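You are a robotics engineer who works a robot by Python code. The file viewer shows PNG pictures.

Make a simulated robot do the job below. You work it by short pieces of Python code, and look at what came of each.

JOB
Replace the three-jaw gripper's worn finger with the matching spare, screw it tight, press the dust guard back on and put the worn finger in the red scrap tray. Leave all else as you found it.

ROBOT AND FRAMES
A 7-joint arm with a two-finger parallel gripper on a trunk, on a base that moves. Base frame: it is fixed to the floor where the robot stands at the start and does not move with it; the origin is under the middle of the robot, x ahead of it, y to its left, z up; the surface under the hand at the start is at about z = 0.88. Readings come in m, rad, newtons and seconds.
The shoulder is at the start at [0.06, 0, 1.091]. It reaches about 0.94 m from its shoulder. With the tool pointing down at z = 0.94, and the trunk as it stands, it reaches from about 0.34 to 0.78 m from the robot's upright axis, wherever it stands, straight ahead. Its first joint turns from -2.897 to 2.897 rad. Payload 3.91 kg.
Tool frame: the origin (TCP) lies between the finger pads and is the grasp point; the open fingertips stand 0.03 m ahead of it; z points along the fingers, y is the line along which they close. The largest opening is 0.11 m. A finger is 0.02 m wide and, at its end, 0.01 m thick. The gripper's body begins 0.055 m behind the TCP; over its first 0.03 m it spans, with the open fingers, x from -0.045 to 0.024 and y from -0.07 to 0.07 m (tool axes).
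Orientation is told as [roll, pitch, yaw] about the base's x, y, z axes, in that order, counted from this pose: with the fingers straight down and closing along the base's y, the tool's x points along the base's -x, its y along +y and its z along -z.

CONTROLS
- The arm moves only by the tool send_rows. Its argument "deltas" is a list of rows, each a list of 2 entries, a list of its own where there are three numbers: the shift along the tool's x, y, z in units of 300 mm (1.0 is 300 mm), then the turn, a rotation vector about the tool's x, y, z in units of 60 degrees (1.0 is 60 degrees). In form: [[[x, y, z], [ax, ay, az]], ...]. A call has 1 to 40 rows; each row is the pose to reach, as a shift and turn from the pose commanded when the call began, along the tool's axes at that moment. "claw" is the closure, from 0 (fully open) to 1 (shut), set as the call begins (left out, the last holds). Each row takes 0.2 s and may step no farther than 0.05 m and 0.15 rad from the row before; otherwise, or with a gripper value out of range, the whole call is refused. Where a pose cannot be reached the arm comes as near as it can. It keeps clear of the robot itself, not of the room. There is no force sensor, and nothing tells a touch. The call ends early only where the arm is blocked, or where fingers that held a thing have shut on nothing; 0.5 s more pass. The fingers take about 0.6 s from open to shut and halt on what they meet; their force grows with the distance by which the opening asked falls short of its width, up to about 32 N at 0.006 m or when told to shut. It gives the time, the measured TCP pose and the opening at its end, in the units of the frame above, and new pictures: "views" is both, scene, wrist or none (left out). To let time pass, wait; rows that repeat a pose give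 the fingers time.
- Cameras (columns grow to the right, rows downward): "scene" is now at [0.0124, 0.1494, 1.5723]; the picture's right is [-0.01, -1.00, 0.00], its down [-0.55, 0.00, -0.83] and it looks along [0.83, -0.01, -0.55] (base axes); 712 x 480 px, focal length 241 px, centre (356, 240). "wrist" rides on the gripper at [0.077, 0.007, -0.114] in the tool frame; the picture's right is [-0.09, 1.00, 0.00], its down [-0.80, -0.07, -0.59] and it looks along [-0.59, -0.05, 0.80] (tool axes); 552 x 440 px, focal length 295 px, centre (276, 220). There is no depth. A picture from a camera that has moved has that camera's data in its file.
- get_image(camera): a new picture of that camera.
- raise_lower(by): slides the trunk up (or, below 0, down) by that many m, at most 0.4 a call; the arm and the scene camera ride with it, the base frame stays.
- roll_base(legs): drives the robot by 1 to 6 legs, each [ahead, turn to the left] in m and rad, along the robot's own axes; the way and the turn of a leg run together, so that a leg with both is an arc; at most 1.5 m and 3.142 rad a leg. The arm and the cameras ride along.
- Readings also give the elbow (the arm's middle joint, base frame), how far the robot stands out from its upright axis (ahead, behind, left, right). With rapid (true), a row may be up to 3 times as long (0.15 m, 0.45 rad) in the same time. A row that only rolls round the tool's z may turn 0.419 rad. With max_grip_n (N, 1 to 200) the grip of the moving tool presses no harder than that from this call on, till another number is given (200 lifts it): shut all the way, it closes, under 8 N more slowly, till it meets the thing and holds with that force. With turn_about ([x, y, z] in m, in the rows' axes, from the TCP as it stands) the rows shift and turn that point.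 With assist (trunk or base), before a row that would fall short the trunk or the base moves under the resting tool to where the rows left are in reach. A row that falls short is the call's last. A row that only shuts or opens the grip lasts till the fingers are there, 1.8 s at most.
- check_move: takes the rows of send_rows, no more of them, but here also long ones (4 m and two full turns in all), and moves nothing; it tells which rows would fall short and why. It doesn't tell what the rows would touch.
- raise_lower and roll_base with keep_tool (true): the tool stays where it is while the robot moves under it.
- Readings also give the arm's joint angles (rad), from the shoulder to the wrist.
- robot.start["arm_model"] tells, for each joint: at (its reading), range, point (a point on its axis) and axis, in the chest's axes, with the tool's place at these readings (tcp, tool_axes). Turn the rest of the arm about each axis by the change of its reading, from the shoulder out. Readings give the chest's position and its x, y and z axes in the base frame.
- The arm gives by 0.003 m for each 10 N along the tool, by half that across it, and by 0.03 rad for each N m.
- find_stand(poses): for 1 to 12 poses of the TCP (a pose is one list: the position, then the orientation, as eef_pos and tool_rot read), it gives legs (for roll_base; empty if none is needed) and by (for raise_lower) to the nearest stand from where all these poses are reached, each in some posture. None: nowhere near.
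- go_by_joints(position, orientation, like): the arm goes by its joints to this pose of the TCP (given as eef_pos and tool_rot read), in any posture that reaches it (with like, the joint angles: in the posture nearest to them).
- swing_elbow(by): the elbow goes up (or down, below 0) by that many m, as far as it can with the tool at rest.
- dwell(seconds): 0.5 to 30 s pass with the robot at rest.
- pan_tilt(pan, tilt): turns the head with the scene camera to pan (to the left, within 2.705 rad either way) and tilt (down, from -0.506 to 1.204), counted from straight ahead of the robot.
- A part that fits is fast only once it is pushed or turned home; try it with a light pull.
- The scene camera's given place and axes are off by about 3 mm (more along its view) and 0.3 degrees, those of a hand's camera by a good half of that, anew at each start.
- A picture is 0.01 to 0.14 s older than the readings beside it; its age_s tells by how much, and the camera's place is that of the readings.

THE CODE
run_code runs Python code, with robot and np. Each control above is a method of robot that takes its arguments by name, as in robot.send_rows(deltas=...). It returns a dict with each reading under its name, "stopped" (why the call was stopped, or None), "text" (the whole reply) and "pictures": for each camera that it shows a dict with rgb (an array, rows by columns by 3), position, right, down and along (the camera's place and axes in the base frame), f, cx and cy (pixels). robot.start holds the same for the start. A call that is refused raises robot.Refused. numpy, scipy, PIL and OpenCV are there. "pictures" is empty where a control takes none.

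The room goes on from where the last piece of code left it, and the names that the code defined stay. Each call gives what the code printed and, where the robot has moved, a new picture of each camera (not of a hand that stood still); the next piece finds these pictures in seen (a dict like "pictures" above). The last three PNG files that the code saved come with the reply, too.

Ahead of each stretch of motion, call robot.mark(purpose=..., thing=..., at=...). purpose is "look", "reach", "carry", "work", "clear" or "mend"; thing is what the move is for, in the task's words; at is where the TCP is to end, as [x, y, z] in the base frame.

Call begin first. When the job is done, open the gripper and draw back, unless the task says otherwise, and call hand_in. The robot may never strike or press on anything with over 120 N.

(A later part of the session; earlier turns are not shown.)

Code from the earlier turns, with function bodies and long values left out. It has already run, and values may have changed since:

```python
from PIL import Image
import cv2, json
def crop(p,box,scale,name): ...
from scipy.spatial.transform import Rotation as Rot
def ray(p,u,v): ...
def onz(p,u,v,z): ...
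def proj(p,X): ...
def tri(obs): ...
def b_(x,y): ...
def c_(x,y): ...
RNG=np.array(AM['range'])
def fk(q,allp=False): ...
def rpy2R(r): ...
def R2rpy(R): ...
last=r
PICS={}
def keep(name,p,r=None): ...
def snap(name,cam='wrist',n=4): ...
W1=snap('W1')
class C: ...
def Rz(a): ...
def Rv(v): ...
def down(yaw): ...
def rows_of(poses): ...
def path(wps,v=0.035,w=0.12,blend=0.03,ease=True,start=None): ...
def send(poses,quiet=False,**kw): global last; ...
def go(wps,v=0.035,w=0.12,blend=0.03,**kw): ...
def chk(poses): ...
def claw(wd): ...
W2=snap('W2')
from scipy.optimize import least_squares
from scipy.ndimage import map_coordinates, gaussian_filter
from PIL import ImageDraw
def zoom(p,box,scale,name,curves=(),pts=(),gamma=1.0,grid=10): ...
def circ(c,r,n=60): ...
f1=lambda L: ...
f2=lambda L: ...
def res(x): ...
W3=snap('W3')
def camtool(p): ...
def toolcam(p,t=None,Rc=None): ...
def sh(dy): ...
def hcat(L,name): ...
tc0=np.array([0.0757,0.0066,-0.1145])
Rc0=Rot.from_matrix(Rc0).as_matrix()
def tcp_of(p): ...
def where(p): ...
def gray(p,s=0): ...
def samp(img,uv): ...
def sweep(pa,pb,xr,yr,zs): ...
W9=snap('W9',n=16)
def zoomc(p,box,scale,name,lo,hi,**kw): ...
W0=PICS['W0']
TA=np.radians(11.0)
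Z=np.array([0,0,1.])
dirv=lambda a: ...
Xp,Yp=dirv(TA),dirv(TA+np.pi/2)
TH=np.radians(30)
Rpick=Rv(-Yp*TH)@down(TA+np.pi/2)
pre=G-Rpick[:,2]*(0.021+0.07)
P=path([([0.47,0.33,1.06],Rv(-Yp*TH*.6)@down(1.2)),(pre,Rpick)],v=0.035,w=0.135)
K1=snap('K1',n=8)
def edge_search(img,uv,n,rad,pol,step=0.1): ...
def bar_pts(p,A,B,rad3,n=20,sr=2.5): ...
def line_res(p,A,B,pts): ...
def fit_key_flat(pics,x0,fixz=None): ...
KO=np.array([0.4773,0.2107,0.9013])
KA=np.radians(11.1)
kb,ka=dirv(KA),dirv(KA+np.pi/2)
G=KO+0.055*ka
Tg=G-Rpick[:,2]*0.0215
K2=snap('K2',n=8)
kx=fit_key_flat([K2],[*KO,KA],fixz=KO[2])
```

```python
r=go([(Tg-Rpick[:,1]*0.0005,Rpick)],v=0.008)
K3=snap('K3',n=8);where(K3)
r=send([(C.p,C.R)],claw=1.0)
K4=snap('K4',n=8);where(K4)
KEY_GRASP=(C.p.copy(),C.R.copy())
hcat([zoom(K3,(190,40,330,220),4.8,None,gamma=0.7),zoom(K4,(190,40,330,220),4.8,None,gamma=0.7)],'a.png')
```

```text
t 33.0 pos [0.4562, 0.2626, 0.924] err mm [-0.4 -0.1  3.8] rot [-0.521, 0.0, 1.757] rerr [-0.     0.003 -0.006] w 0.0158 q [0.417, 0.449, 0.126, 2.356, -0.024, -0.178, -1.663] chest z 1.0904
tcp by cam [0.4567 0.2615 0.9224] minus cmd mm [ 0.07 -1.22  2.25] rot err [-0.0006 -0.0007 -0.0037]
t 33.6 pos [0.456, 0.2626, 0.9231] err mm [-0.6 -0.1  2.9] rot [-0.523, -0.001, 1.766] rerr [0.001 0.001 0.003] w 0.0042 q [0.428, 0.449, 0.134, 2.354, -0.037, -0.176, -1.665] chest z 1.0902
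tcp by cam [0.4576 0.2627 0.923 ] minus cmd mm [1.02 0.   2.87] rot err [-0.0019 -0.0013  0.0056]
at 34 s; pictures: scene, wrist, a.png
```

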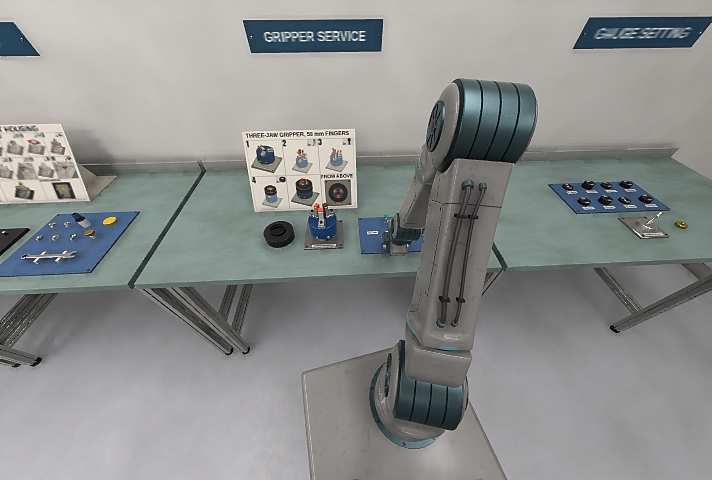

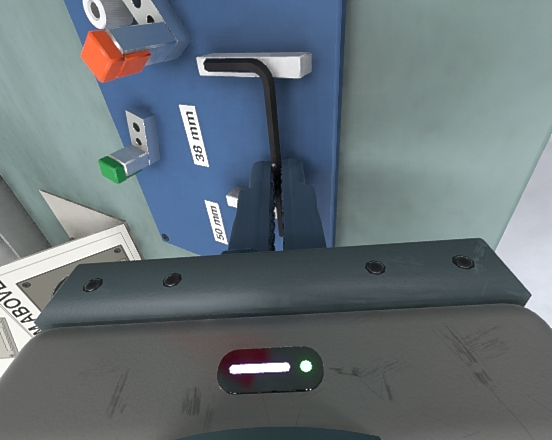

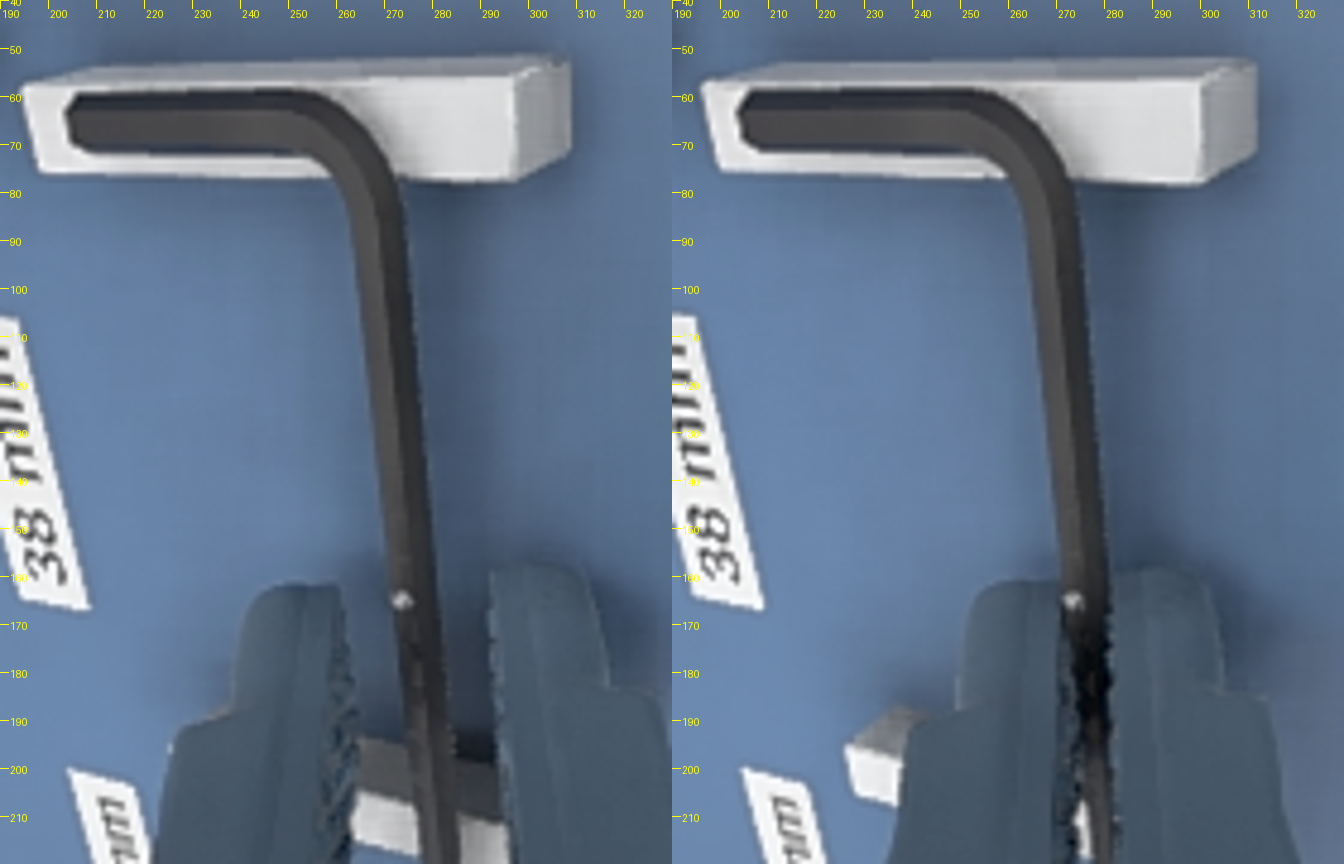

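```python
def rectify(p,X,half,res_=0.0001,img=None):
    g=np.arange(-half,half+1e-9,res_);A,B=np.meshgrid(g,-g)
    P=np.stack([X[0]+A,X[1]+B,X[2]+0*A],-1);uv=proj(p,P)
    if img is None: return np.stack([map_coordinates(np.asarray(p['rgb'],float)[...,c],[uv[...,1]-.5,uv[...,0]-.5],order=3,mode='nearest') for c in range(3)],-1),A,B
    return samp(img,uv),A,B
def fit_hex(p,X,show=None,hi=70,rmax=.0039):
    im,A,B=rectify(p,X,0.007);g=im.mean(2);best=None
    m=np.hypot(A,B)<rmax
    def model(x):
        d=np.max([(A[m]-x[0]*1e-3)*np.cos(x[2]+np.pi/6+k*np.pi/3)+(B[m]-x[1]*1e-3)*np.sin(x[2]+np.pi/6+k*np.pi/3) for k in range(6)],0)
        s_=1/(1+np.exp(-(d-x[3]*1e-3)/0.00015));M=np.stack([s_,1-s_,s_*A[m],s_*B[m]],1)
        return M@np.linalg.lstsq(M,g[m],rcond=None)[0]-g[m]
    for a0 in np.radians([0,20,40]):
        f=least_squares(model,[0,0,a0,2.6])
        if best is None or f.cost<best.cost: best=f
    x=best.x;print('hex centre',np.array(X)+[x[0]*1e-3,x[1]*1e-3,0],'corner deg',np.degrees(x[2])%60,'AF',2*x[3])
    I=Image.fromarray(np.clip(im/hi*255,0,255).astype(np.uint8)).resize((564,564),Image.BICUBIC);d=ImageDraw.Draw(I)
    d.line([(282+40*(x[0]+x[3]/.866*np.cos(x[2]+k*np.pi/3)),282-40*(x[1]+x[3]/.866*np.sin(x[2]+k*np.pi/3))) for k in range(7)],fill=(0,255,0))
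    if show: I.save(show)
    return x,I
SC=onz(W9,304.8,114.3,.985);fit_hex(W9,SC,'a.png')
t4,R4=tcp_of(K4)
kx=fit_key_flat([K4],[*KO,KA],fixz=0.9016)
kO_t=R4.T@(kx[:3]-t4);kb_t=R4.T@dirv(kx[3]);ka_t=R4.T@dirv(kx[3]+np.pi/2)
print(kO_t,kb_t,ka_t,'short len',(onz(K4,204,65,.9016)-kx[:3])@dirv(kx[3]))
def keypose(tip,alpha):
    """tool pose with the key's short leg straight down, its tip at tip, long leg along alpha"""
    Mt=np.stack([kb_t,ka_t,np.cross(kb_t,ka_t)],1);Mw=np.stack([-Z,dirv(alpha),np.cross(-Z,dirv(alpha))],1)
    R=Mw@Mt.T;return np.array(tip)-R@ktip_t,R
ktip_t=kO_t+kb_t*0.0322
def ik(p,R,q0,r=None):
    r=r or last;Rch=np.array(r['chest axes']).T;pc=np.array(r['chest position']);p=Rch.T@(p-pc);R=Rch.T@R;q=np.array(q0,float)
    for i in range(60):
        pp,RR,ps,axs=fk(q,True);e=np.r_[p-pp,Rot.from_matrix(R@RR.T).as_rotvec()]
        if np.linalg.norm(e)<1e-5: break
        J=np.r_[np.cross(axs,pp-ps).T,axs.T];q+=J.T@np.linalg.solve(J@J.T+1e-4*np.eye(6),e*min(1,0.2/np.linalg.norm(e)))
    return q,(Rch@ps.T).T+pc
def simq(P,every=4):
    q=last['joint angles']
    for i,(p,R) in enumerate(P):
        q,ps=ik(p,R,q)
        if i%every==0 or i==len(P)-1: print(i,q.round(2),'elbow',ps[3].round(2),'wrist',ps[5].round(2),'LIM' if ((q<RNG[:,0])|(q>RNG[:,1])).any() else '')
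```

```text
hex centre [0.5212 0.485  0.985 ] corner deg 6.570246747479042 AF 5.958138810154814
[0.4747 0.2115 0.9016 0.1488] 8.523131276870004 [np.float64(0.04), np.float64(0.01)] [(np.float64(5.6), np.float64(5.59))]
[0.0535 0.005  0.022 ] [ 0.0488 -0.8645  0.5003] [-0.9988 -0.0433  0.0226] short len 0.039767365306674754
at 34 s; pictures: a.png
```

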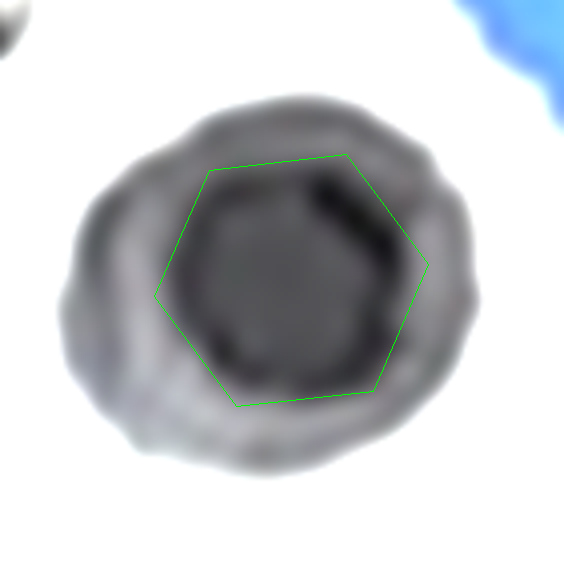

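```python
kx=fit_key_flat([K4],[0.4805,0.2118,0.9016,KA],fixz=0.9016)
kO_t=R4.T@(kx[:3]-t4);kb_t=R4.T@dirv(kx[3]);ka_t=R4.T@dirv(kx[3]+np.pi/2)
print(kO_t,kb_t,ka_t,'short len',(onz(K4,204,65,.9016)-kx[:3])@dirv(kx[3]))
ktip_t=kO_t+kb_t*0.032
SC=np.array([0.5212,0.485,0.985]);AL=np.radians(-49)
ph,Rh=keypose(SC+[0,0,.012],AL)
def between(Ra,Rb,u,sign):
    """swing the tool's z the short way, roll about it in the given sense"""
    ax=np.cross(Ra[:,2],Rb[:,2]);an=np.arctan2(np.linalg.norm(ax),Ra[:,2]@Rb[:,2]);ax=ax/np.linalg.norm(ax)*an
    roll=Rot.from_matrix((Rv(ax)@Ra).T@Rb).as_rotvec()[2]
    if roll*sign<0: roll+=sign*2*np.pi
    return Rv(ax*u[0])@Ra@Rz(roll*u[1])
def key_route(p0,Rp,ph,Rh):
    return [(p0+[0,0,.04],Rp),([0.48,0.31,1.03],between(Rp,Rh,(.6,.35),1)),(ph+[0.008,-0.03,.03],between(Rp,Rh,(1,.85),1)),(ph,Rh)]
P=path(key_route(C.p,C.R,ph,Rh),v=0.02,w=0.14,blend=0.03);print(len(P));simq(P,3);chk(P)
print(robot.check_move(deltas=rows_of(P[::3]+[keypose(SC,AL+np.radians(a)) for a in range(0,100,15)]))['text'])
```

```text
[0.4792 0.2115 0.9016 0.1946] 11.15198182769799 [np.float64(-0.0), np.float64(0.0)] [(np.float64(5.01), np.float64(5.56))]
[0.0544 0.0012 0.0242] [ 0.0029 -0.8656  0.5008] [-1.     -0.0036 -0.0004] short len 0.03531201448579267
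24
0 [ 0.43  0.43  0.14  2.36 -0.04 -0.16 -1.66] elbow [0.2  0.21 1.42] wrist [0.36 0.24 1.11] 
3 [ 0.71  0.35  0.43  2.34 -0.03 -0.05 -1.53] elbow [0.17 0.18 1.44] wrist [0.36 0.24 1.15] 
6 [ 1.11  0.41  0.87  2.33  0.08 -0.06 -1.33] elbow [0.16 0.12 1.43] wrist [0.36 0.23 1.16] 
9 [ 1.3   0.5   1.11  2.33  0.21 -0.14 -1.14] elbow [0.15 0.08 1.42] wrist [0.36 0.23 1.17] 
12 [ 1.3   0.59  1.19  2.27  0.39 -0.14 -0.95] elbow [0.17 0.06 1.4 ] wrist [0.38 0.24 1.17] 
15 [ 1.27  0.7   1.24  2.2   0.56 -0.17 -0.76] elbow [0.19 0.04 1.37] wrist [0.39 0.25 1.18] 
18 [ 1.24  0.83  1.32  2.15  0.71 -0.26 -0.58] elbow [0.22 0.02 1.34] wrist [0.41 0.27 1.17] 
21 [ 1.19  1.03  1.41  2.14  0.78 -0.46 -0.36] elbow [0.26 0.   1.28] wrist [0.41 0.3  1.16] 
23 [ 1.16  1.14  1.45  2.15  0.78 -0.57 -0.23] elbow [ 0.28 -0.    1.24] wrist [0.41 0.31 1.14] 
every row is in reach
every row is in reach
at 34 s; pictures: scene, wrist
```

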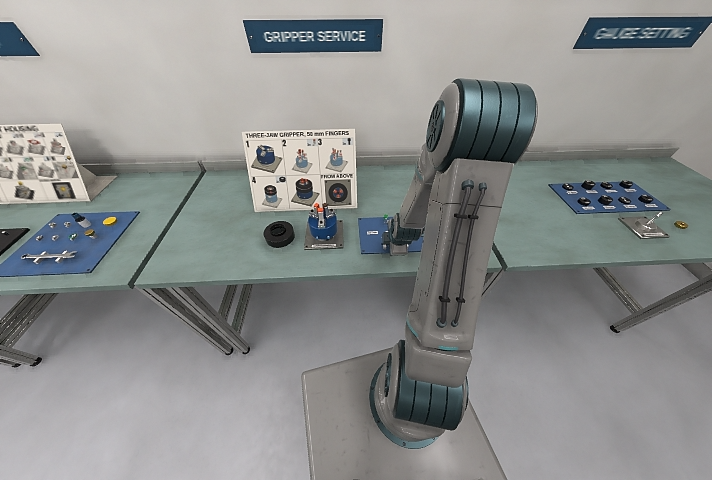

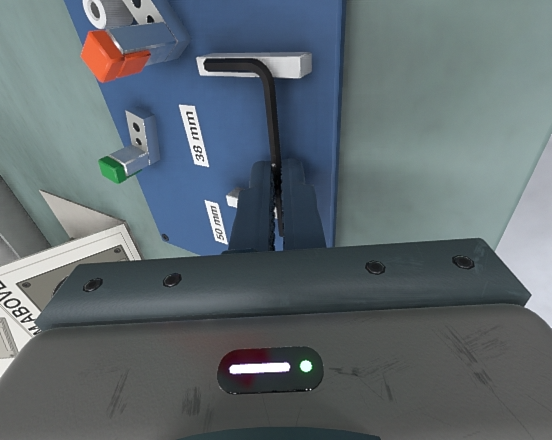

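```python
ktip_t=kO_t+kb_t*0.033
FC=np.array([0.496,0.5157,0])
def boxpts(x,y,z,st=.005):
    g=[np.linspace(a,b,max(2,int(abs(b-a)/st)+1)) for a,b in (x,y,z)];return np.stack(np.meshgrid(*g),-1).reshape(-1,3)
def handpts(wd):
    L=[boxpts((-.045,.024),(-.07,.07),(-.085,-.055),.008),boxpts((-.05,.045),(-.07,.07),(-.16,-.085),.01),boxpts((.055,.1),(-.02,.035),(-.15,-.10),.01)]
    for s_ in (1,-1):
        L+=[boxpts((-.01,.01),(s_*wd/2,s_*(wd/2+.01)),(.005,.03),.003),boxpts((-.01,.01),(s_*wd/2,s_*(wd/2+.016)),(-.055,.005),.004)]
    return np.concatenate(L)
def sd_cyl(P,c,r,z1): 
    a=np.hypot(P[:,0]-c[0],P[:,1]-c[1])-r;b=P[:,2]-z1;return np.hypot(np.maximum(a,0),np.maximum(b,0))+np.minimum(np.maximum(a,b),0)
OBS={'body':(FC,.05,.979),'uprights':(FC,.025,1.023),'orange':((.5418,.216),.012,.936),'green':((.583,.295),.012,.924),'guard':((.465,.675),.054,.925),'bush':((.5813,.2059),.008,.902)}
def clear(P,wd,extra=None,skip=()):
    H=handpts(wd);H=H if extra is None else np.r_[H,extra];o={}
    for i,(p,R) in enumerate(P):
        W=H@R.T+p
        D={k:sd_cyl(W,*v).min() for k,v in OBS.items() if k not in skip};D['plate']=W[:,2].min()-.885;D['card']=(0.72+0.3*(W[:,2]-.88)-W@Xp).min()
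        for k,d in D.items():
            if k not in o or d<o[k][0]/1e3: o[k]=(round(float(d)*1e3,1),i)
    print(o)
keypts=lambda:np.r_[kO_t+np.linspace(0,.092,20)[:,None]*ka_t,kO_t+np.linspace(0,.033,8)[:,None]*kb_t]
ph,Rh=keypose(SC+[0,0,.014],AL)
P=path(key_route(C.p,C.R,ph,Rh),v=0.02,w=0.14,blend=0.03);clear(P[1:],.005,keypts())
for p,R in P[12:]: print(p+R@ktip_t)
```

```text
{'body': (20.0, 22), 'uprights': (14.7, 22), 'orange': (19.6, 0), 'green': (80.8, 10), 'guard': (162.0, 22), 'bush': (68.7, 0), 'plate': (31.4, 0), 'card': (115.4, 22)}
[0.5063 0.3148 0.9717]
[0.5079 0.3304 0.974 ]
[0.51   0.3465 0.9772]
[0.5125 0.3629 0.9815]
[0.5157 0.3796 0.9867]
[0.5196 0.3963 0.993 ]
[0.5241 0.413  1.0001]
[0.5274 0.4295 1.0055]
[0.5279 0.4458 1.0071]
[0.5256 0.4618 1.0048]
[0.5225 0.4774 1.0008]
[0.5212 0.485  0.999 ]
at 34 s; pictures: none, as the robot has not moved
```

```python
robot.mark(purpose='carry',thing='hex key',at=list(keypose(SC-[0,0,.003],AL)[0]))
r=send(P)
H1=snap('H1',n=12);where(H1)
def keyline(p): 
    t,R=tcp_of(p);return np.array([ktip_t,kO_t,kO_t+ka_t*.09])@R.T+t
zoom(H1,(130,0,330,180),6,'a.png',gamma=0.7,curves=[circ(SC,.005),keyline(H1)])
```

```text
t 39.0 pos [0.5397, 0.4306, 1.0452] err mm [-1.   0.7  1.9] rot [1.049, 0.0, -0.854] rerr [ 0.004 -0.    -0.001] w 0.0044 q [1.161, 1.145, 1.461, 2.149, 0.796, -0.572, -0.241] chest z 1.0918
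tcp by cam [0.5408 0.4321 1.0449] minus cmd mm [0.06 2.2  1.62] rot err [ 0.0004  0.0014 -0.    ]
at 39 s; pictures: scene, wrist, a.png
```

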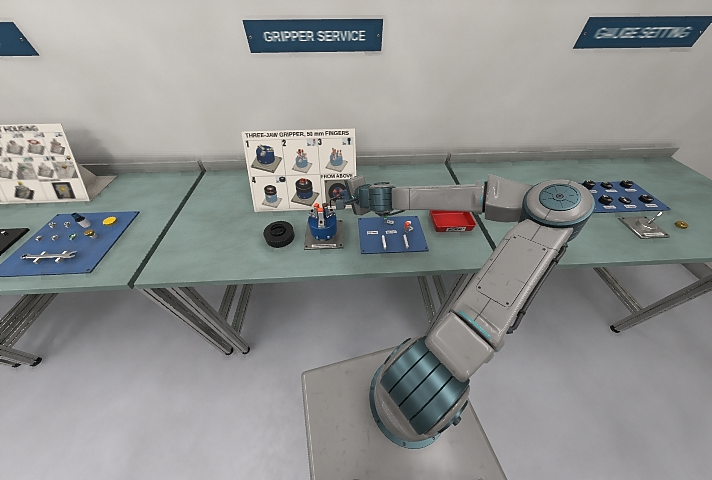

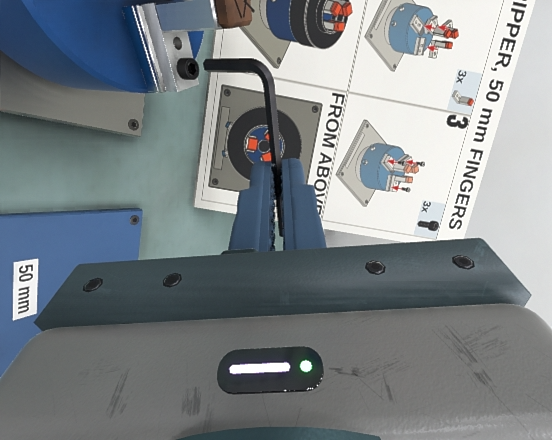

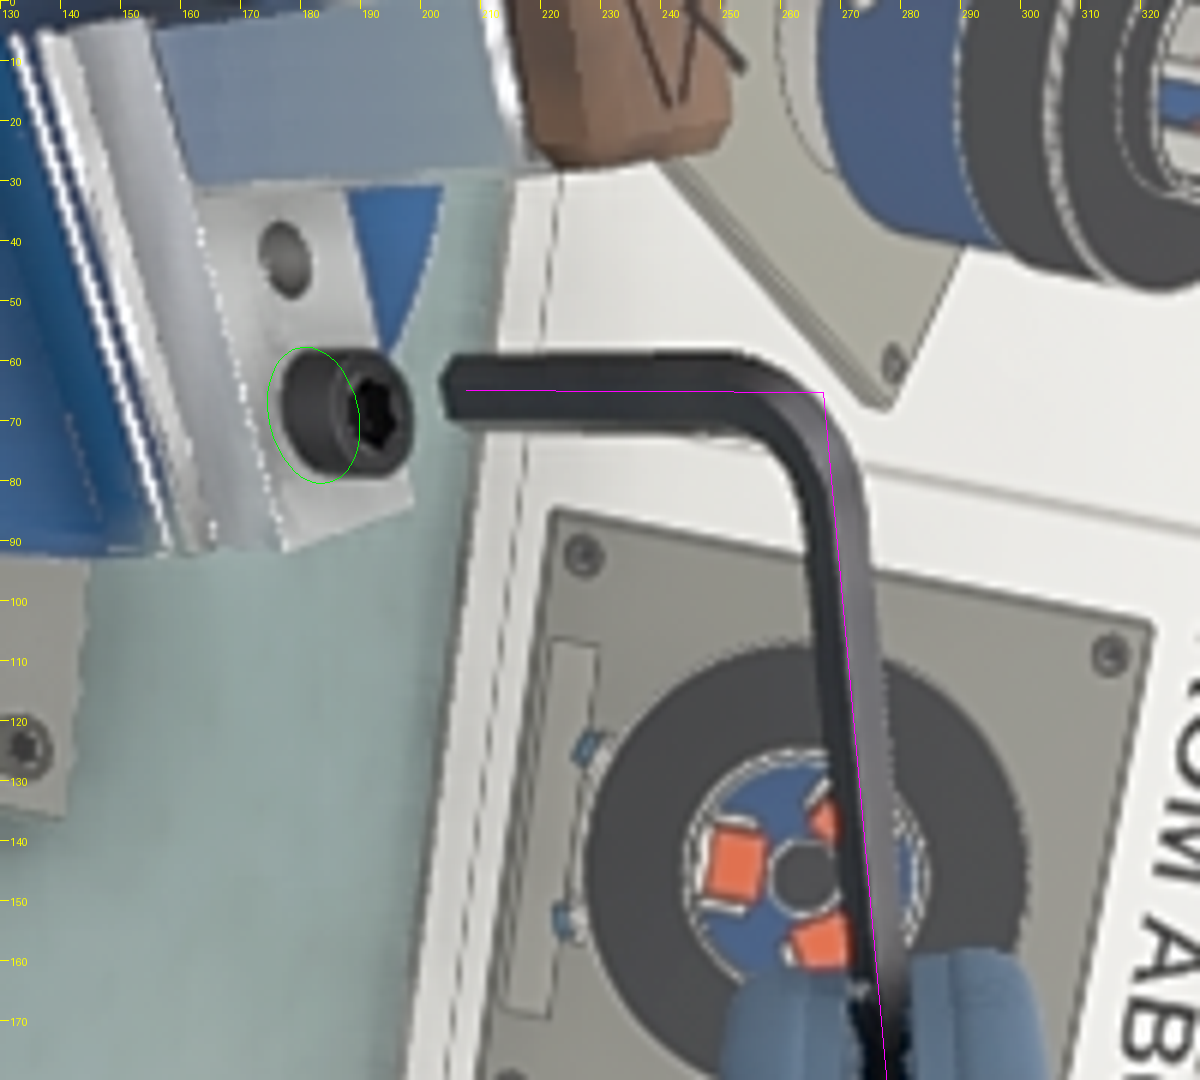

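```python
zoom(H1,(320,0,490,240),5,None,grid=0).rotate(90,expand=True).save('c.png')
LM={}
def addlm(name,ref,u,v,z,half,pics=None): LM[name]=dict(X=onz(PICS[ref],u,v,z),ref=ref,uv=(u,v),half=half,obs={},pics=pics)
def addlmX(name,ref,X,half,pics=None): addlm(name,ref,*proj(PICS[ref],X),X[2],half,pics)
def free_px(p,uv):
    u,v=uv[...,0],uv[...,1];return ((u>1)&(u<551)&(v>1)&((v<262-(u-80)*0.065)|(u<60)|(u>500))).all()
def track(name,pn,sr=0.004,thr=0.85):
    L=LM[name];pr=PICS[L['ref']];p=PICS[pn];X=onz(pr,*L['uv'],L['X'][2]);h=L['half'];rs=0.0002
    if (X-p['position'])@p['along']<0.05 or not free_px(p,proj(p,circ(X,h,8))): return None
    px=lambda q:np.linalg.norm(X-q['position'])/q['f']
    T=rectify(pr,X,h,rs)[0].mean(2);I=rectify(p,X,h+sr,rs)[0].mean(2);m=max(px(p),px(pr))*1.3
    T=gaussian_filter(T,.6*np.sqrt(m*m-px(pr)**2)/rs,mode='nearest');I=gaussian_filter(I,.6*np.sqrt(m*m-px(p)**2)/rs,mode='nearest')
    c=cv2.matchTemplate(I.astype(np.float32),T.astype(np.float32),cv2.TM_CCOEFF_NORMED);j,i=np.unravel_index(c.argmax(),c.shape)
    if c[j,i]<thr or min(i,j)==0 or max(i,j)==len(c)-1: return None
    pk=lambda a,b,d:0.5*(a-d)/(a-2*b+d);n=(len(c)-1)/2
    return proj(p,X+[(i+pk(*c[j,i-1:i+2])-n)*rs,-(j+pk(*c[j-1:j+2,i])-n)*rs,0])
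addlm('g_nr','W3',202,14.8,.886,.006);addlm('g_nl','W3',362.7,36,.886,.006);addlm('g_fr','W9',269,127.3,.886,.006);addlm('g_fl','W7',125,219.3,.886,.006)
addlm('b_fl','W3',127.8,165.9,.8855,.005);addlm('b_nr','W1',59.4,93,.8855,.005);addlm('b_nl','W1',255.4,114.2,.8855,.005);addlm('b_fr','W1',95.4,210.4,.8855,.005)
addlm('l50a','W9',114,58,.8855,.009);addlm('l50b','W9',150,57,.8855,.009);addlm('l38a','W9',38,60,.8855,.009);addlm('l38b','W9',72,59,.8855,.009)
addlm('lga','W3',238,22,.886,.009);addlm('lgb','W3',330,33,.886,.009);addlm('lgc','W3',285,27,.886,.007)
addlm('gh1','W9',60.5,110.5,.8935,.0045)
OLD=['W2','W3','W4','W9','H1']
addlm('pin','W9',319,103.2,.985,.004,OLD);addlm('crack','W9',346,112,1.0275,.005,OLD)
def pose_of(p): return np.array(p['position']),Rot.from_matrix(np.stack([p['right'],p['down'],p['along']],1)).as_matrix()
def setpose(p,t,R): p['position']=t;p['right'],p['down'],p['along']=R[:,0],R[:,1],R[:,2]
def trackall(names,lms=None):
    for pn in names:
        p=PICS[pn]
        if 'raw' not in p: p['raw']=pose_of(p)
        got=[]
        for n_ in (lms or LM):
            L=LM[n_]
            if L.get('manual') or (L['pics'] is not None and pn not in L['pics']): continue
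            uv=track(n_,pn)
            if uv is not None: L['obs'][pn]=uv;got.append(n_)
            else: L['obs'].pop(pn,None)
        print(pn,got)
BAP=['W0','W1','W2','W3','W4','W5','W6','W7','W9','K1','K2','K3','K4','H1']
trackall(BAP)
for n_,L in LM.items():
    if len(L['obs'])>1:
        X,e=tri([(PICS[k],*uv) for k,uv in L['obs'].items()]);print(n_,X,len(e),np.abs(e).max())
print('socket',tri([(W9,*proj(W9,SC)),(H1,191.7,68.6)]),'pin',tri([(W9,319,103.2),(H1,177.5,43.2)]))
```

```text
W0 []
W1 ['g_nr', 'g_fr', 'b_fl', 'b_nr', 'b_nl', 'b_fr', 'l50a', 'l50b', 'lgc']
W2 ['g_nr', 'g_nl', 'b_fl', 'l50a', 'l50b', 'l38b', 'lga', 'lgb', 'lgc', 'gh1', 'crack']
W3 ['g_nr', 'g_nl', 'b_fl', 'l50a', 'l50b', 'lga', 'lgb', 'lgc', 'crack']
W4 ['g_nr', 'g_nl', 'b_fl', 'l50a', 'l50b', 'lga', 'lgb', 'lgc', 'crack']
W5 ['g_nr', 'g_nl', 'b_fl', 'l50a', 'l50b', 'lga', 'lgb', 'lgc']
W6 ['g_fl']
W7 ['g_fl']
W9 ['g_fr', 'b_fl', 'l50a', 'l50b', 'l38a', 'l38b', 'gh1', 'pin', 'crack']
K1 ['b_fl', 'l50a', 'l38a', 'l38b', 'gh1']
K2 ['l50a', 'l38a', 'l38b']
K3 ['l50a', 'l38a', 'l38b']
K4 ['l38a', 'l38b']
H1 ['b_fl', 'l50a', 'l50b', 'pin']
g_nr [0.4474 0.4437 0.8876] 5 0.81
g_nl [0.4243 0.5621 0.8937] 4 0.73
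g_fr [0.5672 0.466  0.888 ] 2 0.26
g_fl [0.5577 0.5796 0.8732] 2 0.24
b_fl [0.5923 0.3917 0.8862] 8 3.33
l50a [0.5291 0.3204 0.8865] 10 4.47
l50b [0.5232 0.3522 0.8864] 7 4.45
l38a [0.5411 0.2525 0.8875] 5 1.27
l38b [0.5359 0.283  0.8869] 6 1.32
lga [0.4455 0.4684 0.8657] 4 0.85
lgb [0.4297 0.537  0.8991] 4 0.79
lgc [0.4365 0.5049 0.886 ] 5 0.75
gh1 [0.5815 0.267  0.8959] 3 1.23
pin [0.5115 0.4918 0.9891] 2 0.06
crack [0.5066 0.5024 1.0206] 4 1.54
socket (array([0.5185, 0.4838, 0.9941]), [array([ 0.15, -0.05]), array([0.03, 0.26])]) pin (array([0.5115, 0.4917, 0.989 ]), [array([-0.01,  0.02]), array([-0.02, -0.01])])
at 39 s; pictures: c.png
```

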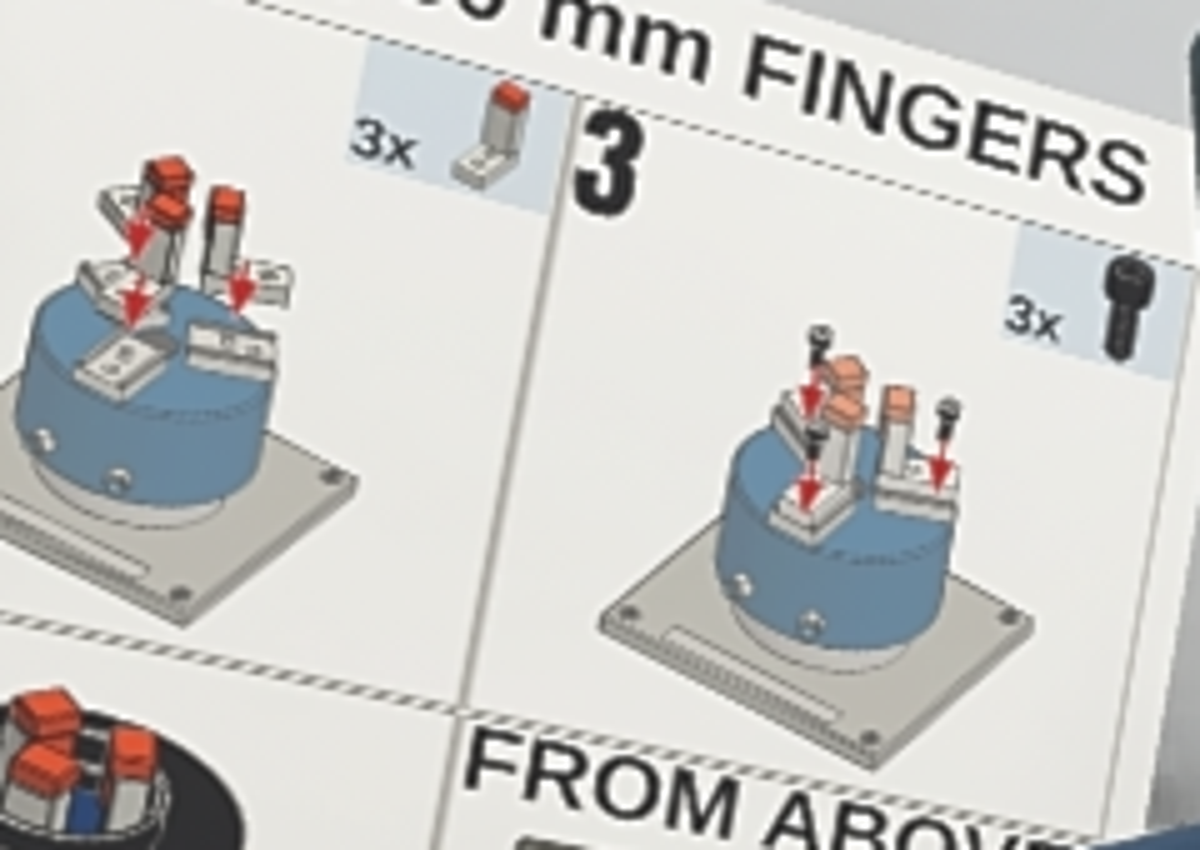

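```python
def addman(name,obs):
    if name not in LM: LM[name]=dict(obs={},manual=True)
    LM[name]['obs'].update({k:np.array(v,float) for k,v in obs.items()})
    LM[name]['X']=tri([(PICS[k],*uv) for k,uv in LM[name]['obs'].items()])[0]
def blob(p,u,v,r,dark=True):
    g=gray(p);
    for _ in range(4):
        U,V=np.meshgrid(np.arange(int(u-r-1),int(u+r+2)),np.arange(int(v-r-1),int(v+r+2)));U=U.clip(0,551);V=V.clip(0,439);G=g[V,U];m=np.hypot(U+.5-u,V+.5-v)<r
        lo,hi=np.percentile(G[m],[10,85]);w=np.clip(((hi-G) if dark else (G-lo))/(hi-lo)*2.5-0.5,0,1)*m
        u,v=((U+.5)*w).sum()/w.sum(),((V+.5)*w).sum()/w.sum()
    return np.array([u,v])
CAM=dict(f=295.4,k=0.,cx=276.,cy=220.,dt=np.zeros(3),dr=np.zeros(3))
def proj(p,X):
    X=np.asarray(X,float)-np.array(p['position']);z=X@np.array(p['along']);x=X@np.array(p['right'])/z;y=X@np.array(p['down'])/z
    d=1+p.get('k',0)*(x*x+y*y);return np.stack([p['cx']+p['f']*x*d,p['cy']+p['f']*y*d],-1)
def ray(p,u,v):
    xd,yd=(u-p['cx'])/p['f'],(v-p['cy'])/p['f'];x,y=xd,yd
    for _ in range(6): d=1+p.get('k',0)*(x*x+y*y);x,y=xd/d,yd/d
    d=np.array(p['along'])+np.array(p['right'])*x+np.array(p['down'])*y
    return np.array(p['position']),d/np.linalg.norm(d)
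PLANES=[['g_nr','g_nl','g_fr','g_fl','lga','lgb','lgc'],['b_fl','b_nr','b_nl','b_fr','l50a','l50b','l38a','l38b']]
def ba(names,intr=True,verbose=True):
    ls=[n for n,L in LM.items() if sum(k in names for k in L['obs'])>1];N=len(names)
    ob={k:([i for i,n in enumerate(ls) if k in LM[n]['obs']],np.array([LM[n]['obs'][k] for n in ls if k in LM[n]['obs']]).reshape(-1,2)) for k in names}
    def cam(x,i):
        t,R=PICS[names[i]]['raw'];e=x[10+6*i:16+6*i]*1e-3
        R2=Rv(e[3:])@R@Rv(x[3:6]*1e-3);t2=t+e[:3]+R@Rc0.T@(x[:3]*1e-3)
        return dict(position=t2,right=R2[:,0],down=R2[:,1],along=R2[:,2],f=295.4+x[6],k=x[7]*1e-2,cx=276+x[8],cy=220+x[9])
    def rs(x,sep=False):
        Xs=x[10+6*N:].reshape(-1,3)*1e-3
        e=[(proj(cam(x,i),Xs[ob[k][0]])-ob[k][1]) for i,k in enumerate(names)]
        if sep: return e
        e=np.concatenate([a.ravel() for a in e])/0.2;e=np.sign(e)*np.sqrt(2*4*(np.sqrt(1+e*e/4)-1))
        o=[e,x[:3]/1.5,x[3:6]/3,x[6:10]/([3,3,1.5,1.5] if intr else 1e-3),(x[10:10+6*N].reshape(-1,6)/[.7,.7,.7,2,2,2]).ravel()]
        for pl in PLANES:
            zz=np.array([Xs[ls.index(n),2] for n in pl if n in ls]);o.append((zz-zz.mean())/0.0002)
        return np.concatenate(o)
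    x0=np.r_[np.zeros(10+6*N),np.array([LM[n]['X'] for n in ls]).ravel()*1e3]
    f=least_squares(rs,x0,max_nfev=40);x=f.x;sd=np.sqrt(np.diag(np.linalg.pinv(f.jac.T@f.jac)))
    print('cost',round(f.cost,1),'handeye mm',x[:3],sd[:3],'mrad',x[3:6],'f,k,cx,cy',x[6:10],sd[6:10])
    CAM.update(f=295.4+x[6],k=x[7]*1e-2,cx=276+x[8],cy=220+x[9],dt=x[:3]*1e-3,dr=x[3:6]*1e-3)
    for i,(k,e) in enumerate(zip(names,rs(x,True))):
        PICS[k].update(cam(x,i))
        if verbose: print(k,x[10+6*i:16+6*i].round(1),len(e),(ls[ob[k][0][np.abs(e).max(1).argmax()]],np.abs(e).max().round(2)) if len(e) else '')
    for i,n in enumerate(ls):
        LM[n]['X']=x[10+6*N+3*i:13+6*N+3*i]*1e-3
        if verbose: print(n,LM[n]['X'],sd[10+6*N+3*i:13+6*N+3*i].round(1))
LM['pin']['X'][2]=.988;LM['crack']['X'][2]=1.024;LM['gh1']['X'][2]=.895
LM['g_fr']['obs']['H1']=track('g_fr','H1',sr=.008,thr=.7);print(LM['g_fr']['obs']['H1'])
addman('card1',{'H1':blob(H1,227.3,92.3,5),'W9':blob(W9,237,208,2.5),'W2':blob(W2,185.8,213.3,3),'K1':blob(K1,140,215,3.5)})
addman('card2',{'H1':blob(H1,217.5,179,4.5),'W9':blob(W9,316,207,2.5)})
del LM['card1'],LM['card2']
BAP=['W1','W2','W3','W4','W5','W9','K1','K2','K3','K4','H1']
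ba(BAP,intr=False,verbose=False);ba(BAP)
hcat([zoom(W9,(225,195,330,255),6,None),zoom(W2,(170,200,275,260),6,None)],'a.png')
hcat([zoom(H1,(195,75,335,215),4.5,None),zoom(K1,(40,185,180,275),4.5,None)],'b.png')
```

```text
[133.1887 125.0967]
cost 11.9 handeye mm [ 0.0783 -0.8796 -1.037 ] [0.7666 0.6636 1.0869] mrad [-0.4126 -0.7127 -0.3297] f,k,cx,cy [-0. -0.  0. -0.] [0.001 0.001 0.001 0.001]
cost 11.1 handeye mm [-0.011  -0.5808 -0.9326] [0.7974 0.7487 1.1208] mrad [-0.6357  0.1068 -0.0088] f,k,cx,cy [-1.7542 -0.1977 -0.01   -0.1628] [1.5069 0.288  0.8825 0.6493]
W1 [-0.1  0.1  0.2  0.9 -0.4 -0.4] 6 ('g_nr', np.float64(0.31))
W2 [-0.5  0.1 -0.5 -0.3  0.4 -0.5] 11 ('crack', np.float64(0.08))
W3 [-0.1 -0.4  0.3  0.2 -0.1  1.4] 9 ('b_fl', np.float64(0.06))
W4 [-0.  -0.2  0.5 -0.8 -0.2  1.5] 9 ('b_fl', np.float64(0.1))
W5 [ 0.4 -0.2 -0.6 -0.  -0.2  0.1] 8 ('b_fl', np.float64(0.05))
W9 [ 0.6  0.7 -0.   0.9  0.9 -0.1] 9 ('b_fl', np.float64(0.2))
K1 [ 0.1 -0.   0.6  1.1 -1.6 -1. ] 5 ('b_fl', np.float64(0.12))
K2 [-0.   0.1 -0.4 -0.1  0.5 -0.3] 3 ('l50a', np.float64(0.06))
K3 [-0.1  0.3  0.4  0.5 -0.3  0.7] 3 ('l50a', np.float64(0.04))
K4 [-0.1 -0.5 -0.3 -0.8  0.4 -0.4] 2 ('l38a', np.float64(0.04))
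H1 [-0.1 -0.  -0.2  0.5  0.  -0.9] 5 ('b_fl', np.float64(0.1))
g_nr [0.4468 0.443  0.8909] [0.9 0.6 1.1]
g_nl [0.4238 0.5624 0.8909] [1.1 1.1 1.1]
g_fr [0.5669 0.4661 0.8909] [0.7 0.7 1.1]
b_fl [0.5914 0.3911 0.8891] [0.6 0.5 0.9]
l50a [0.5284 0.3198 0.889 ] [0.7 0.6 0.9]
l50b [0.5223 0.3518 0.8891] [0.7 0.5 0.9]
l38a [0.5411 0.2521 0.8891] [0.8 0.7 0.9]
l38b [0.5354 0.2824 0.889 ] [0.7 0.7 0.9]
lga [0.4433 0.4694 0.8909] [1.  0.7 1.1]
lgb [0.4294 0.5378 0.8909] [1.1 0.9 1.1]
lgc [0.4359 0.5038 0.8908] [1.  0.8 1.1]
gh1 [0.5808 0.2665 0.8986] [0.7 0.7 1. ]
pin [0.5129 0.4931 0.9853] [0.8 0.7 1.2]
crack [0.5057 0.5017 1.0238] [0.8 0.7 1.2]
at 39 s; pictures: a.png, b.png
```

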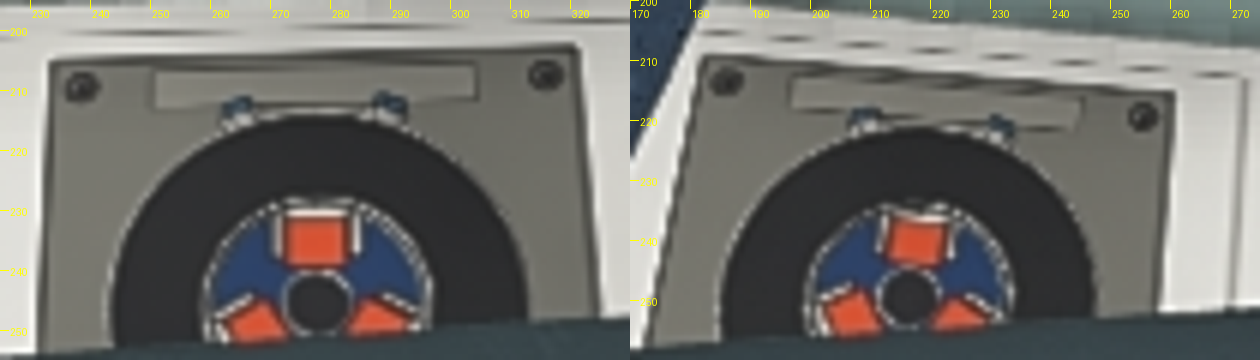

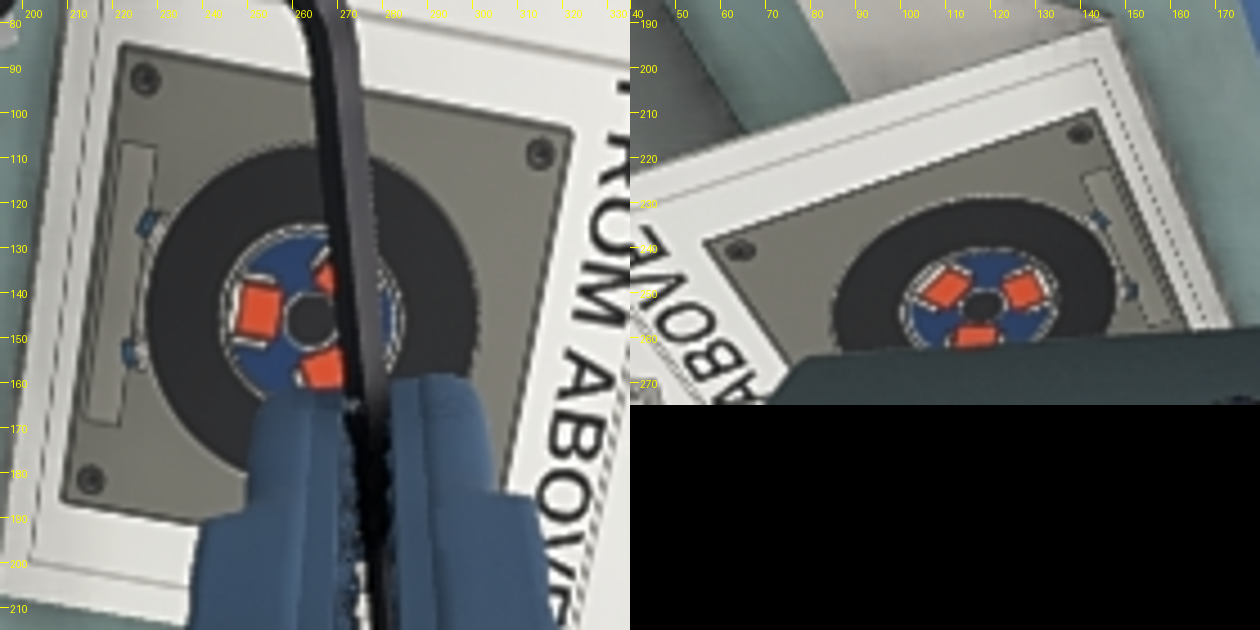

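```python
addman('cardBL',{'H1':blob(H1,227.3,92.5,5),'W9':blob(W9,316,207.5,3.6),'W2':blob(W2,255.5,219.3,3.3)})
addman('cardBR',{'H1':blob(H1,215,181.5,4.3),'W9':blob(W9,238.7,209.3,3.3),'W2':blob(W2,186,213.3,3.3),'K1':blob(K1,140,214.6,3.5)})
addman('cardTR',{'K1':blob(K1,64.5,240.6,3.5),'K2':blob(K2,*proj(K2,LM['cardBR']['X']+0*Z),3)}) ; del LM['cardTR']
for k in ['K2','K3','K4']:
    uv=proj(PICS[k],LM['cardBR']['X']);b_uv=blob(PICS[k],*uv,3.8);print(k,uv,b_uv)
    if uv[1]<254: LM['cardBR']['obs'][k]=b_uv
SIG=[.4,.4,.4,1,1,1]
import inspect
def ba(names,intr=False,verbose=True):
    ls=[n for n,L in LM.items() if sum(k in names for k in L['obs'])>1];N=len(names)
    ob={k:([i for i,n in enumerate(ls) if k in LM[n]['obs']],np.array([LM[n]['obs'][k] for n in ls if k in LM[n]['obs']]).reshape(-1,2)) for k in names}
    def cam(x,i):
        t,R=PICS[names[i]]['raw'];e=x[10+6*i:16+6*i]*1e-3
        R2=Rv(e[3:])@R@Rv(x[3:6]*1e-3);t2=t+e[:3]+R@Rc0.T@(x[:3]*1e-3)
        return dict(position=t2,right=R2[:,0],down=R2[:,1],along=R2[:,2],f=295.4+x[6],k=x[7]*1e-2,cx=276+x[8],cy=220+x[9])
    def rs(x,sep=False):
        Xs=x[10+6*N:].reshape(-1,3)*1e-3
        e=[(proj(cam(x,i),Xs[ob[k][0]])-ob[k][1]) for i,k in enumerate(names)]
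        if sep: return e
        e=np.concatenate([a.ravel() for a in e])/0.15;e=np.sign(e)*np.sqrt(2*4*(np.sqrt(1+e*e/4)-1))
        o=[e,x[:3]/1.5,x[3:6]/3,x[6:10]/([3,3,1.5,1.5] if intr else 1e-3),(x[10:10+6*N].reshape(-1,6)/SIG).ravel()]
        for pl in PLANES:
            zz=np.array([Xs[ls.index(n),2] for n in pl if n in ls]);o.append((zz-zz.mean())/0.0002)
        return np.concatenate(o)
    x0=np.r_[np.zeros(10+6*N),np.array([LM[n]['X'] for n in ls]).ravel()*1e3]
    f=least_squares(rs,x0,max_nfev=60);x=f.x;sd=np.sqrt(np.diag(np.linalg.pinv(f.jac.T@f.jac)))
    print('cost',round(f.cost,1),'handeye mm',x[:3],sd[:3],'mrad',x[3:6],'f,k,cx,cy',x[6:10],sd[6:10])
    CAM.update(f=295.4+x[6],k=x[7]*1e-2,cx=276+x[8],cy=220+x[9],dt=x[:3]*1e-3,dr=x[3:6]*1e-3)
    for i,(k,e) in enumerate(zip(names,rs(x,True))):
        PICS[k].update(cam(x,i))
        if verbose: print(k,x[10+6*i:16+6*i].round(1),len(e),(ls[ob[k][0][np.abs(e).max(1).argmax()]],float(np.abs(e).max().round(2))) if len(e) else '')
    for i,n in enumerate(ls):
        LM[n]['X']=x[10+6*N+3*i:13+6*N+3*i]*1e-3;LM[n]['ok']=True
        if verbose: print(n,LM[n]['X'],sd[10+6*N+3*i:13+6*N+3*i].round(1))
print({k:(PICS[k]['raw'][0]) for k in ['K1','H1']}, robot.get_image(camera='wrist')['pictures']['wrist']['f'])
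trackall(BAP)
ba(BAP,intr=True,verbose=False);print(LM['pin']['X'],LM['l50a']['X']);ba(BAP)
```

```text
K2 [120.7505 246.9674] [120.6131 247.0216]
K3 [118.7498 251.4377] [118.4096 251.6487]
K4 [117.4713 250.6244] [117.4895 250.5897]
{'K1': array([0.3763, 0.1736, 1.0775]), 'H1': array([0.4188, 0.4262, 1.1079])} 295.4
W1 ['g_nr', 'g_fr', 'b_fl', 'b_nr', 'b_nl', 'b_fr', 'l50a', 'l50b', 'lgc']
W2 ['g_nr', 'g_nl', 'b_fl', 'l50a', 'l50b', 'l38b', 'lga', 'lgb', 'lgc', 'gh1', 'crack']
W3 ['g_nr', 'g_nl', 'b_fl', 'l50a', 'l50b', 'lga', 'lgb', 'lgc', 'crack']
W4 ['g_nr', 'g_nl', 'b_fl', 'l50a', 'l50b', 'lga', 'lgb', 'lgc', 'crack']
W5 ['g_nr', 'g_nl', 'b_fl', 'l50a', 'l50b', 'lga', 'lgb', 'lgc']
W9 ['g_fr', 'b_fl', 'l50a', 'l50b', 'l38a', 'l38b', 'gh1', 'pin', 'crack']
K1 ['b_fl', 'l50a', 'l38a', 'l38b', 'gh1']
K2 ['l50a', 'l38a', 'l38b', 'gh1']
K3 ['l50a', 'l38a', 'l38b', 'gh1']
K4 ['l50a', 'l50b', 'l38a', 'l38b', 'gh1']
H1 ['g_fr', 'b_fl', 'l50a', 'l50b', 'pin']
cost 31.7 handeye mm [ 0.2792 -0.727  -1.1842] [0.5648 0.4835 0.8304] mrad [-1.2333  0.4408  0.8403] f,k,cx,cy [-1.6597 -0.2317 -0.1333 -0.2648] [0.9313 0.2093 0.7147 0.4141]
[0.5128 0.4931 0.9854] [0.5282 0.3198 0.8891]
cost 33.8 handeye mm [ 0.4603 -0.8746 -1.4976] [0.5412 0.4446 0.7996] mrad [-1.0836 -0.3601  0.0421] f,k,cx,cy [-0. -0. -0. -0.] [0.001 0.001 0.001 0.001]
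W1 [-0.1  0.3  0.4  0.9 -0.3  0. ] 6 ('g_nr', 0.39)
W2 [-0.7  0.  -0.3 -0.5  0.6 -0.5] 13 ('cardBR', 0.12)
W3 [-0.1 -0.5  0.3 -0.  -0.   0.9] 9 ('crack', 0.09)
W4 [ 0.  -0.2  0.5 -1.  -0.3  1.1] 9 ('b_fl', 0.1)
W5 [ 0.4 -0.3 -0.5 -0.2 -0.1 -0.2] 8 ('b_fl', 0.08)
W9 [ 0.4  0.8 -0.1  0.8  0.6 -0.2] 11 ('b_fl', 0.24)
K1 [ 0.3 -0.1  0.6  0.5 -1.2 -0.2] 6 ('b_fl', 0.27)
K2 [-0.   0.1 -0.5 -0.   0.4 -0.2] 5 ('l50a', 0.1)
K3 [-0.   0.5  0.3  0.1  0.   0.7] 5 ('cardBR', 0.05)
K4 [-0.2 -0.6 -0.4 -0.3  0.3 -0.6] 6 ('cardBR', 0.06)
H1 [ 0.1 -0.2 -0.3  0.3 -0.1 -0.9] 7 ('cardBR', 0.11)
g_nr [0.4473 0.4427 0.8907] [0.5 0.4 0.7]
g_nl [0.4245 0.5619 0.8906] [0.6 0.5 0.7]
g_fr [0.5672 0.4657 0.8906] [0.4 0.3 0.6]
b_fl [0.5916 0.391  0.889 ] [0.3 0.3 0.5]
l50a [0.5287 0.3199 0.889 ] [0.4 0.3 0.5]
l50b [0.5226 0.3518 0.889 ] [0.4 0.3 0.5]
l38a [0.5415 0.2525 0.889 ] [0.4 0.4 0.5]
l38b [0.5357 0.2827 0.8889] [0.4 0.4 0.5]
lga [0.4438 0.469  0.8906] [0.5 0.4 0.7]
lgb [0.43   0.5373 0.8906] [0.6 0.5 0.7]
lgc [0.4364 0.5035 0.8905] [0.5 0.4 0.7]
gh1 [0.5811 0.2668 0.8985] [0.4 0.4 0.5]
pin [0.5131 0.4927 0.9849] [0.5 0.3 0.7]
crack [0.5056 0.5012 1.0241] [0.5 0.4 0.7]
cardBL [0.6473 0.5333 0.9026] [0.6 0.5 0.8]
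cardBR [0.6654 0.4448 0.902 ] [0.4 0.3 0.6]
at 39 s; pictures: none, as the robot has not moved
```

```python
def handeye(): return tc0+CAM['dt'],Rc0@Rv(CAM['dr'])
def tcp_of(p):
    tc,Rc=handeye();t,Rw=pose_of(p);R=Rw@Rc.T;return t-R@tc,R
def toolcam(p,dy=0):
    tc,Rc=handeye();return dict(p,position=tc-[0,dy,0],right=Rc[:,0],down=Rc[:,1],along=Rc[:,2])
kx1=fit_key_flat([W1,K1,K2,K3],[0.4762,0.2102,0.9045,KA]);fit_key_flat([K1,K2,K3],kx1)
dots=[(p,*blob(p,u,v,r_,dark=False)) for p,u,v,r_ in [(W1,156.8,122.4,2),(K1,276.6,115.7,2.3),(K2,272.6,157.6,2.6),(K3,273.7,165,2.7)]]
print('dot',tri(dots))
kx=fit_key_flat([K4],kx1+[.0013,0.0003,0,0],fixz=kx1[2])
t4,R4=tcp_of(K4)
kO_t=R4.T@(kx[:3]-t4);kb_t=R4.T@dirv(kx[3]);ka_t=R4.T@dirv(kx[3]+np.pi/2)
print(kO_t,kb_t,ka_t,'dot',R4.T@(onz(K4,*blob(K4,273.5,165,2.7,False),kx[2]+.0027)-t4))
x9,I9=fit_hex(W9,onz(W9,304.8,114.3,.991));X9=onz(W9,304.8,114.3,.991)+[x9[0]*1e-3,x9[1]*1e-3,0]
Xh=onz(H1,191.7,68.6,.991);xh,Ih=fit_hex(H1,Xh);Xh=Xh+[xh[0]*1e-3,xh[1]*1e-3,0]
SC,e=tri([(W9,*proj(W9,X9)),(H1,*proj(H1,Xh))]);print(SC,e)
hcat([I9,Ih],'a.png')
def keyhex(L,r=.0025/.866): return np.array([kO_t+kb_t*L+r*(np.cos(k*np.pi/3)*ka_t+np.sin(k*np.pi/3)*np.cross(kb_t,ka_t)) for k in range(7)])
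hcat([zoomc(toolcam(H1),(198,52,228,78),22,None,0,255,curves=[keyhex(.033),keyhex(.028)],grid=2,gamma=.6),zoomc(H1,(172,54,202,84),22,None,0,200,curves=[circ(SC,.005),circ(SC-[0,0,.006],.005)],grid=2,gamma=.6)],'b.png')
```

```text
[0.4778 0.2103 0.9035 0.193 ] 11.055776334964353 [np.float64(-0.73), np.float64(-0.26), np.float64(0.08), np.float64(-0.2), np.float64(-0.01), np.float64(0.04), np.float64(0.04), np.float64(0.13)] [(np.float64(3.72), np.float64(4.31)), (np.float64(4.95), np.float64(5.48)), (np.float64(4.99), np.float64(5.57)), (np.float64(4.97), np.float64(5.52))]
[0.4789 0.2108 0.9017 0.1932] 11.07195007847837 [np.float64(-0.0), np.float64(-0.0), np.float64(-0.02), np.float64(-0.01), np.float64(0.03), np.float64(0.01)] [(np.float64(5.0), np.float64(5.54)), (np.float64(5.07), np.float64(5.66)), (np.float64(5.05), np.float64(5.61))]
dot (array([0.4697, 0.2544, 0.9059]), [array([ 0.12, -0.33]), array([-0.16, -0.13]), array([-0.2 , -0.13]), array([-0.34,  0.14])])
[0.4787 0.2104 0.9035 0.194 ] 11.116707337542929 [np.float64(-0.0), np.float64(0.0)] [(np.float64(4.98), np.float64(5.53))]
[0.0548 0.0003 0.022 ] [ 0.0029 -0.8657  0.5005] [-1.     -0.0037 -0.0005] dot [ 0.0103 -0.0014  0.0197]
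hex centre [0.5201 0.4843 0.991 ] corner deg 7.249574157045535 AF 5.822015378105281
hex centre [0.5199 0.4841 0.991 ] corner deg 10.021116039423474 AF 4.696005179048089
[0.5202 0.4843 0.9906] [array([-0.01,  0.  ]), array([-0.  , -0.01])]
at 39 s; pictures: a.png, b.png
```

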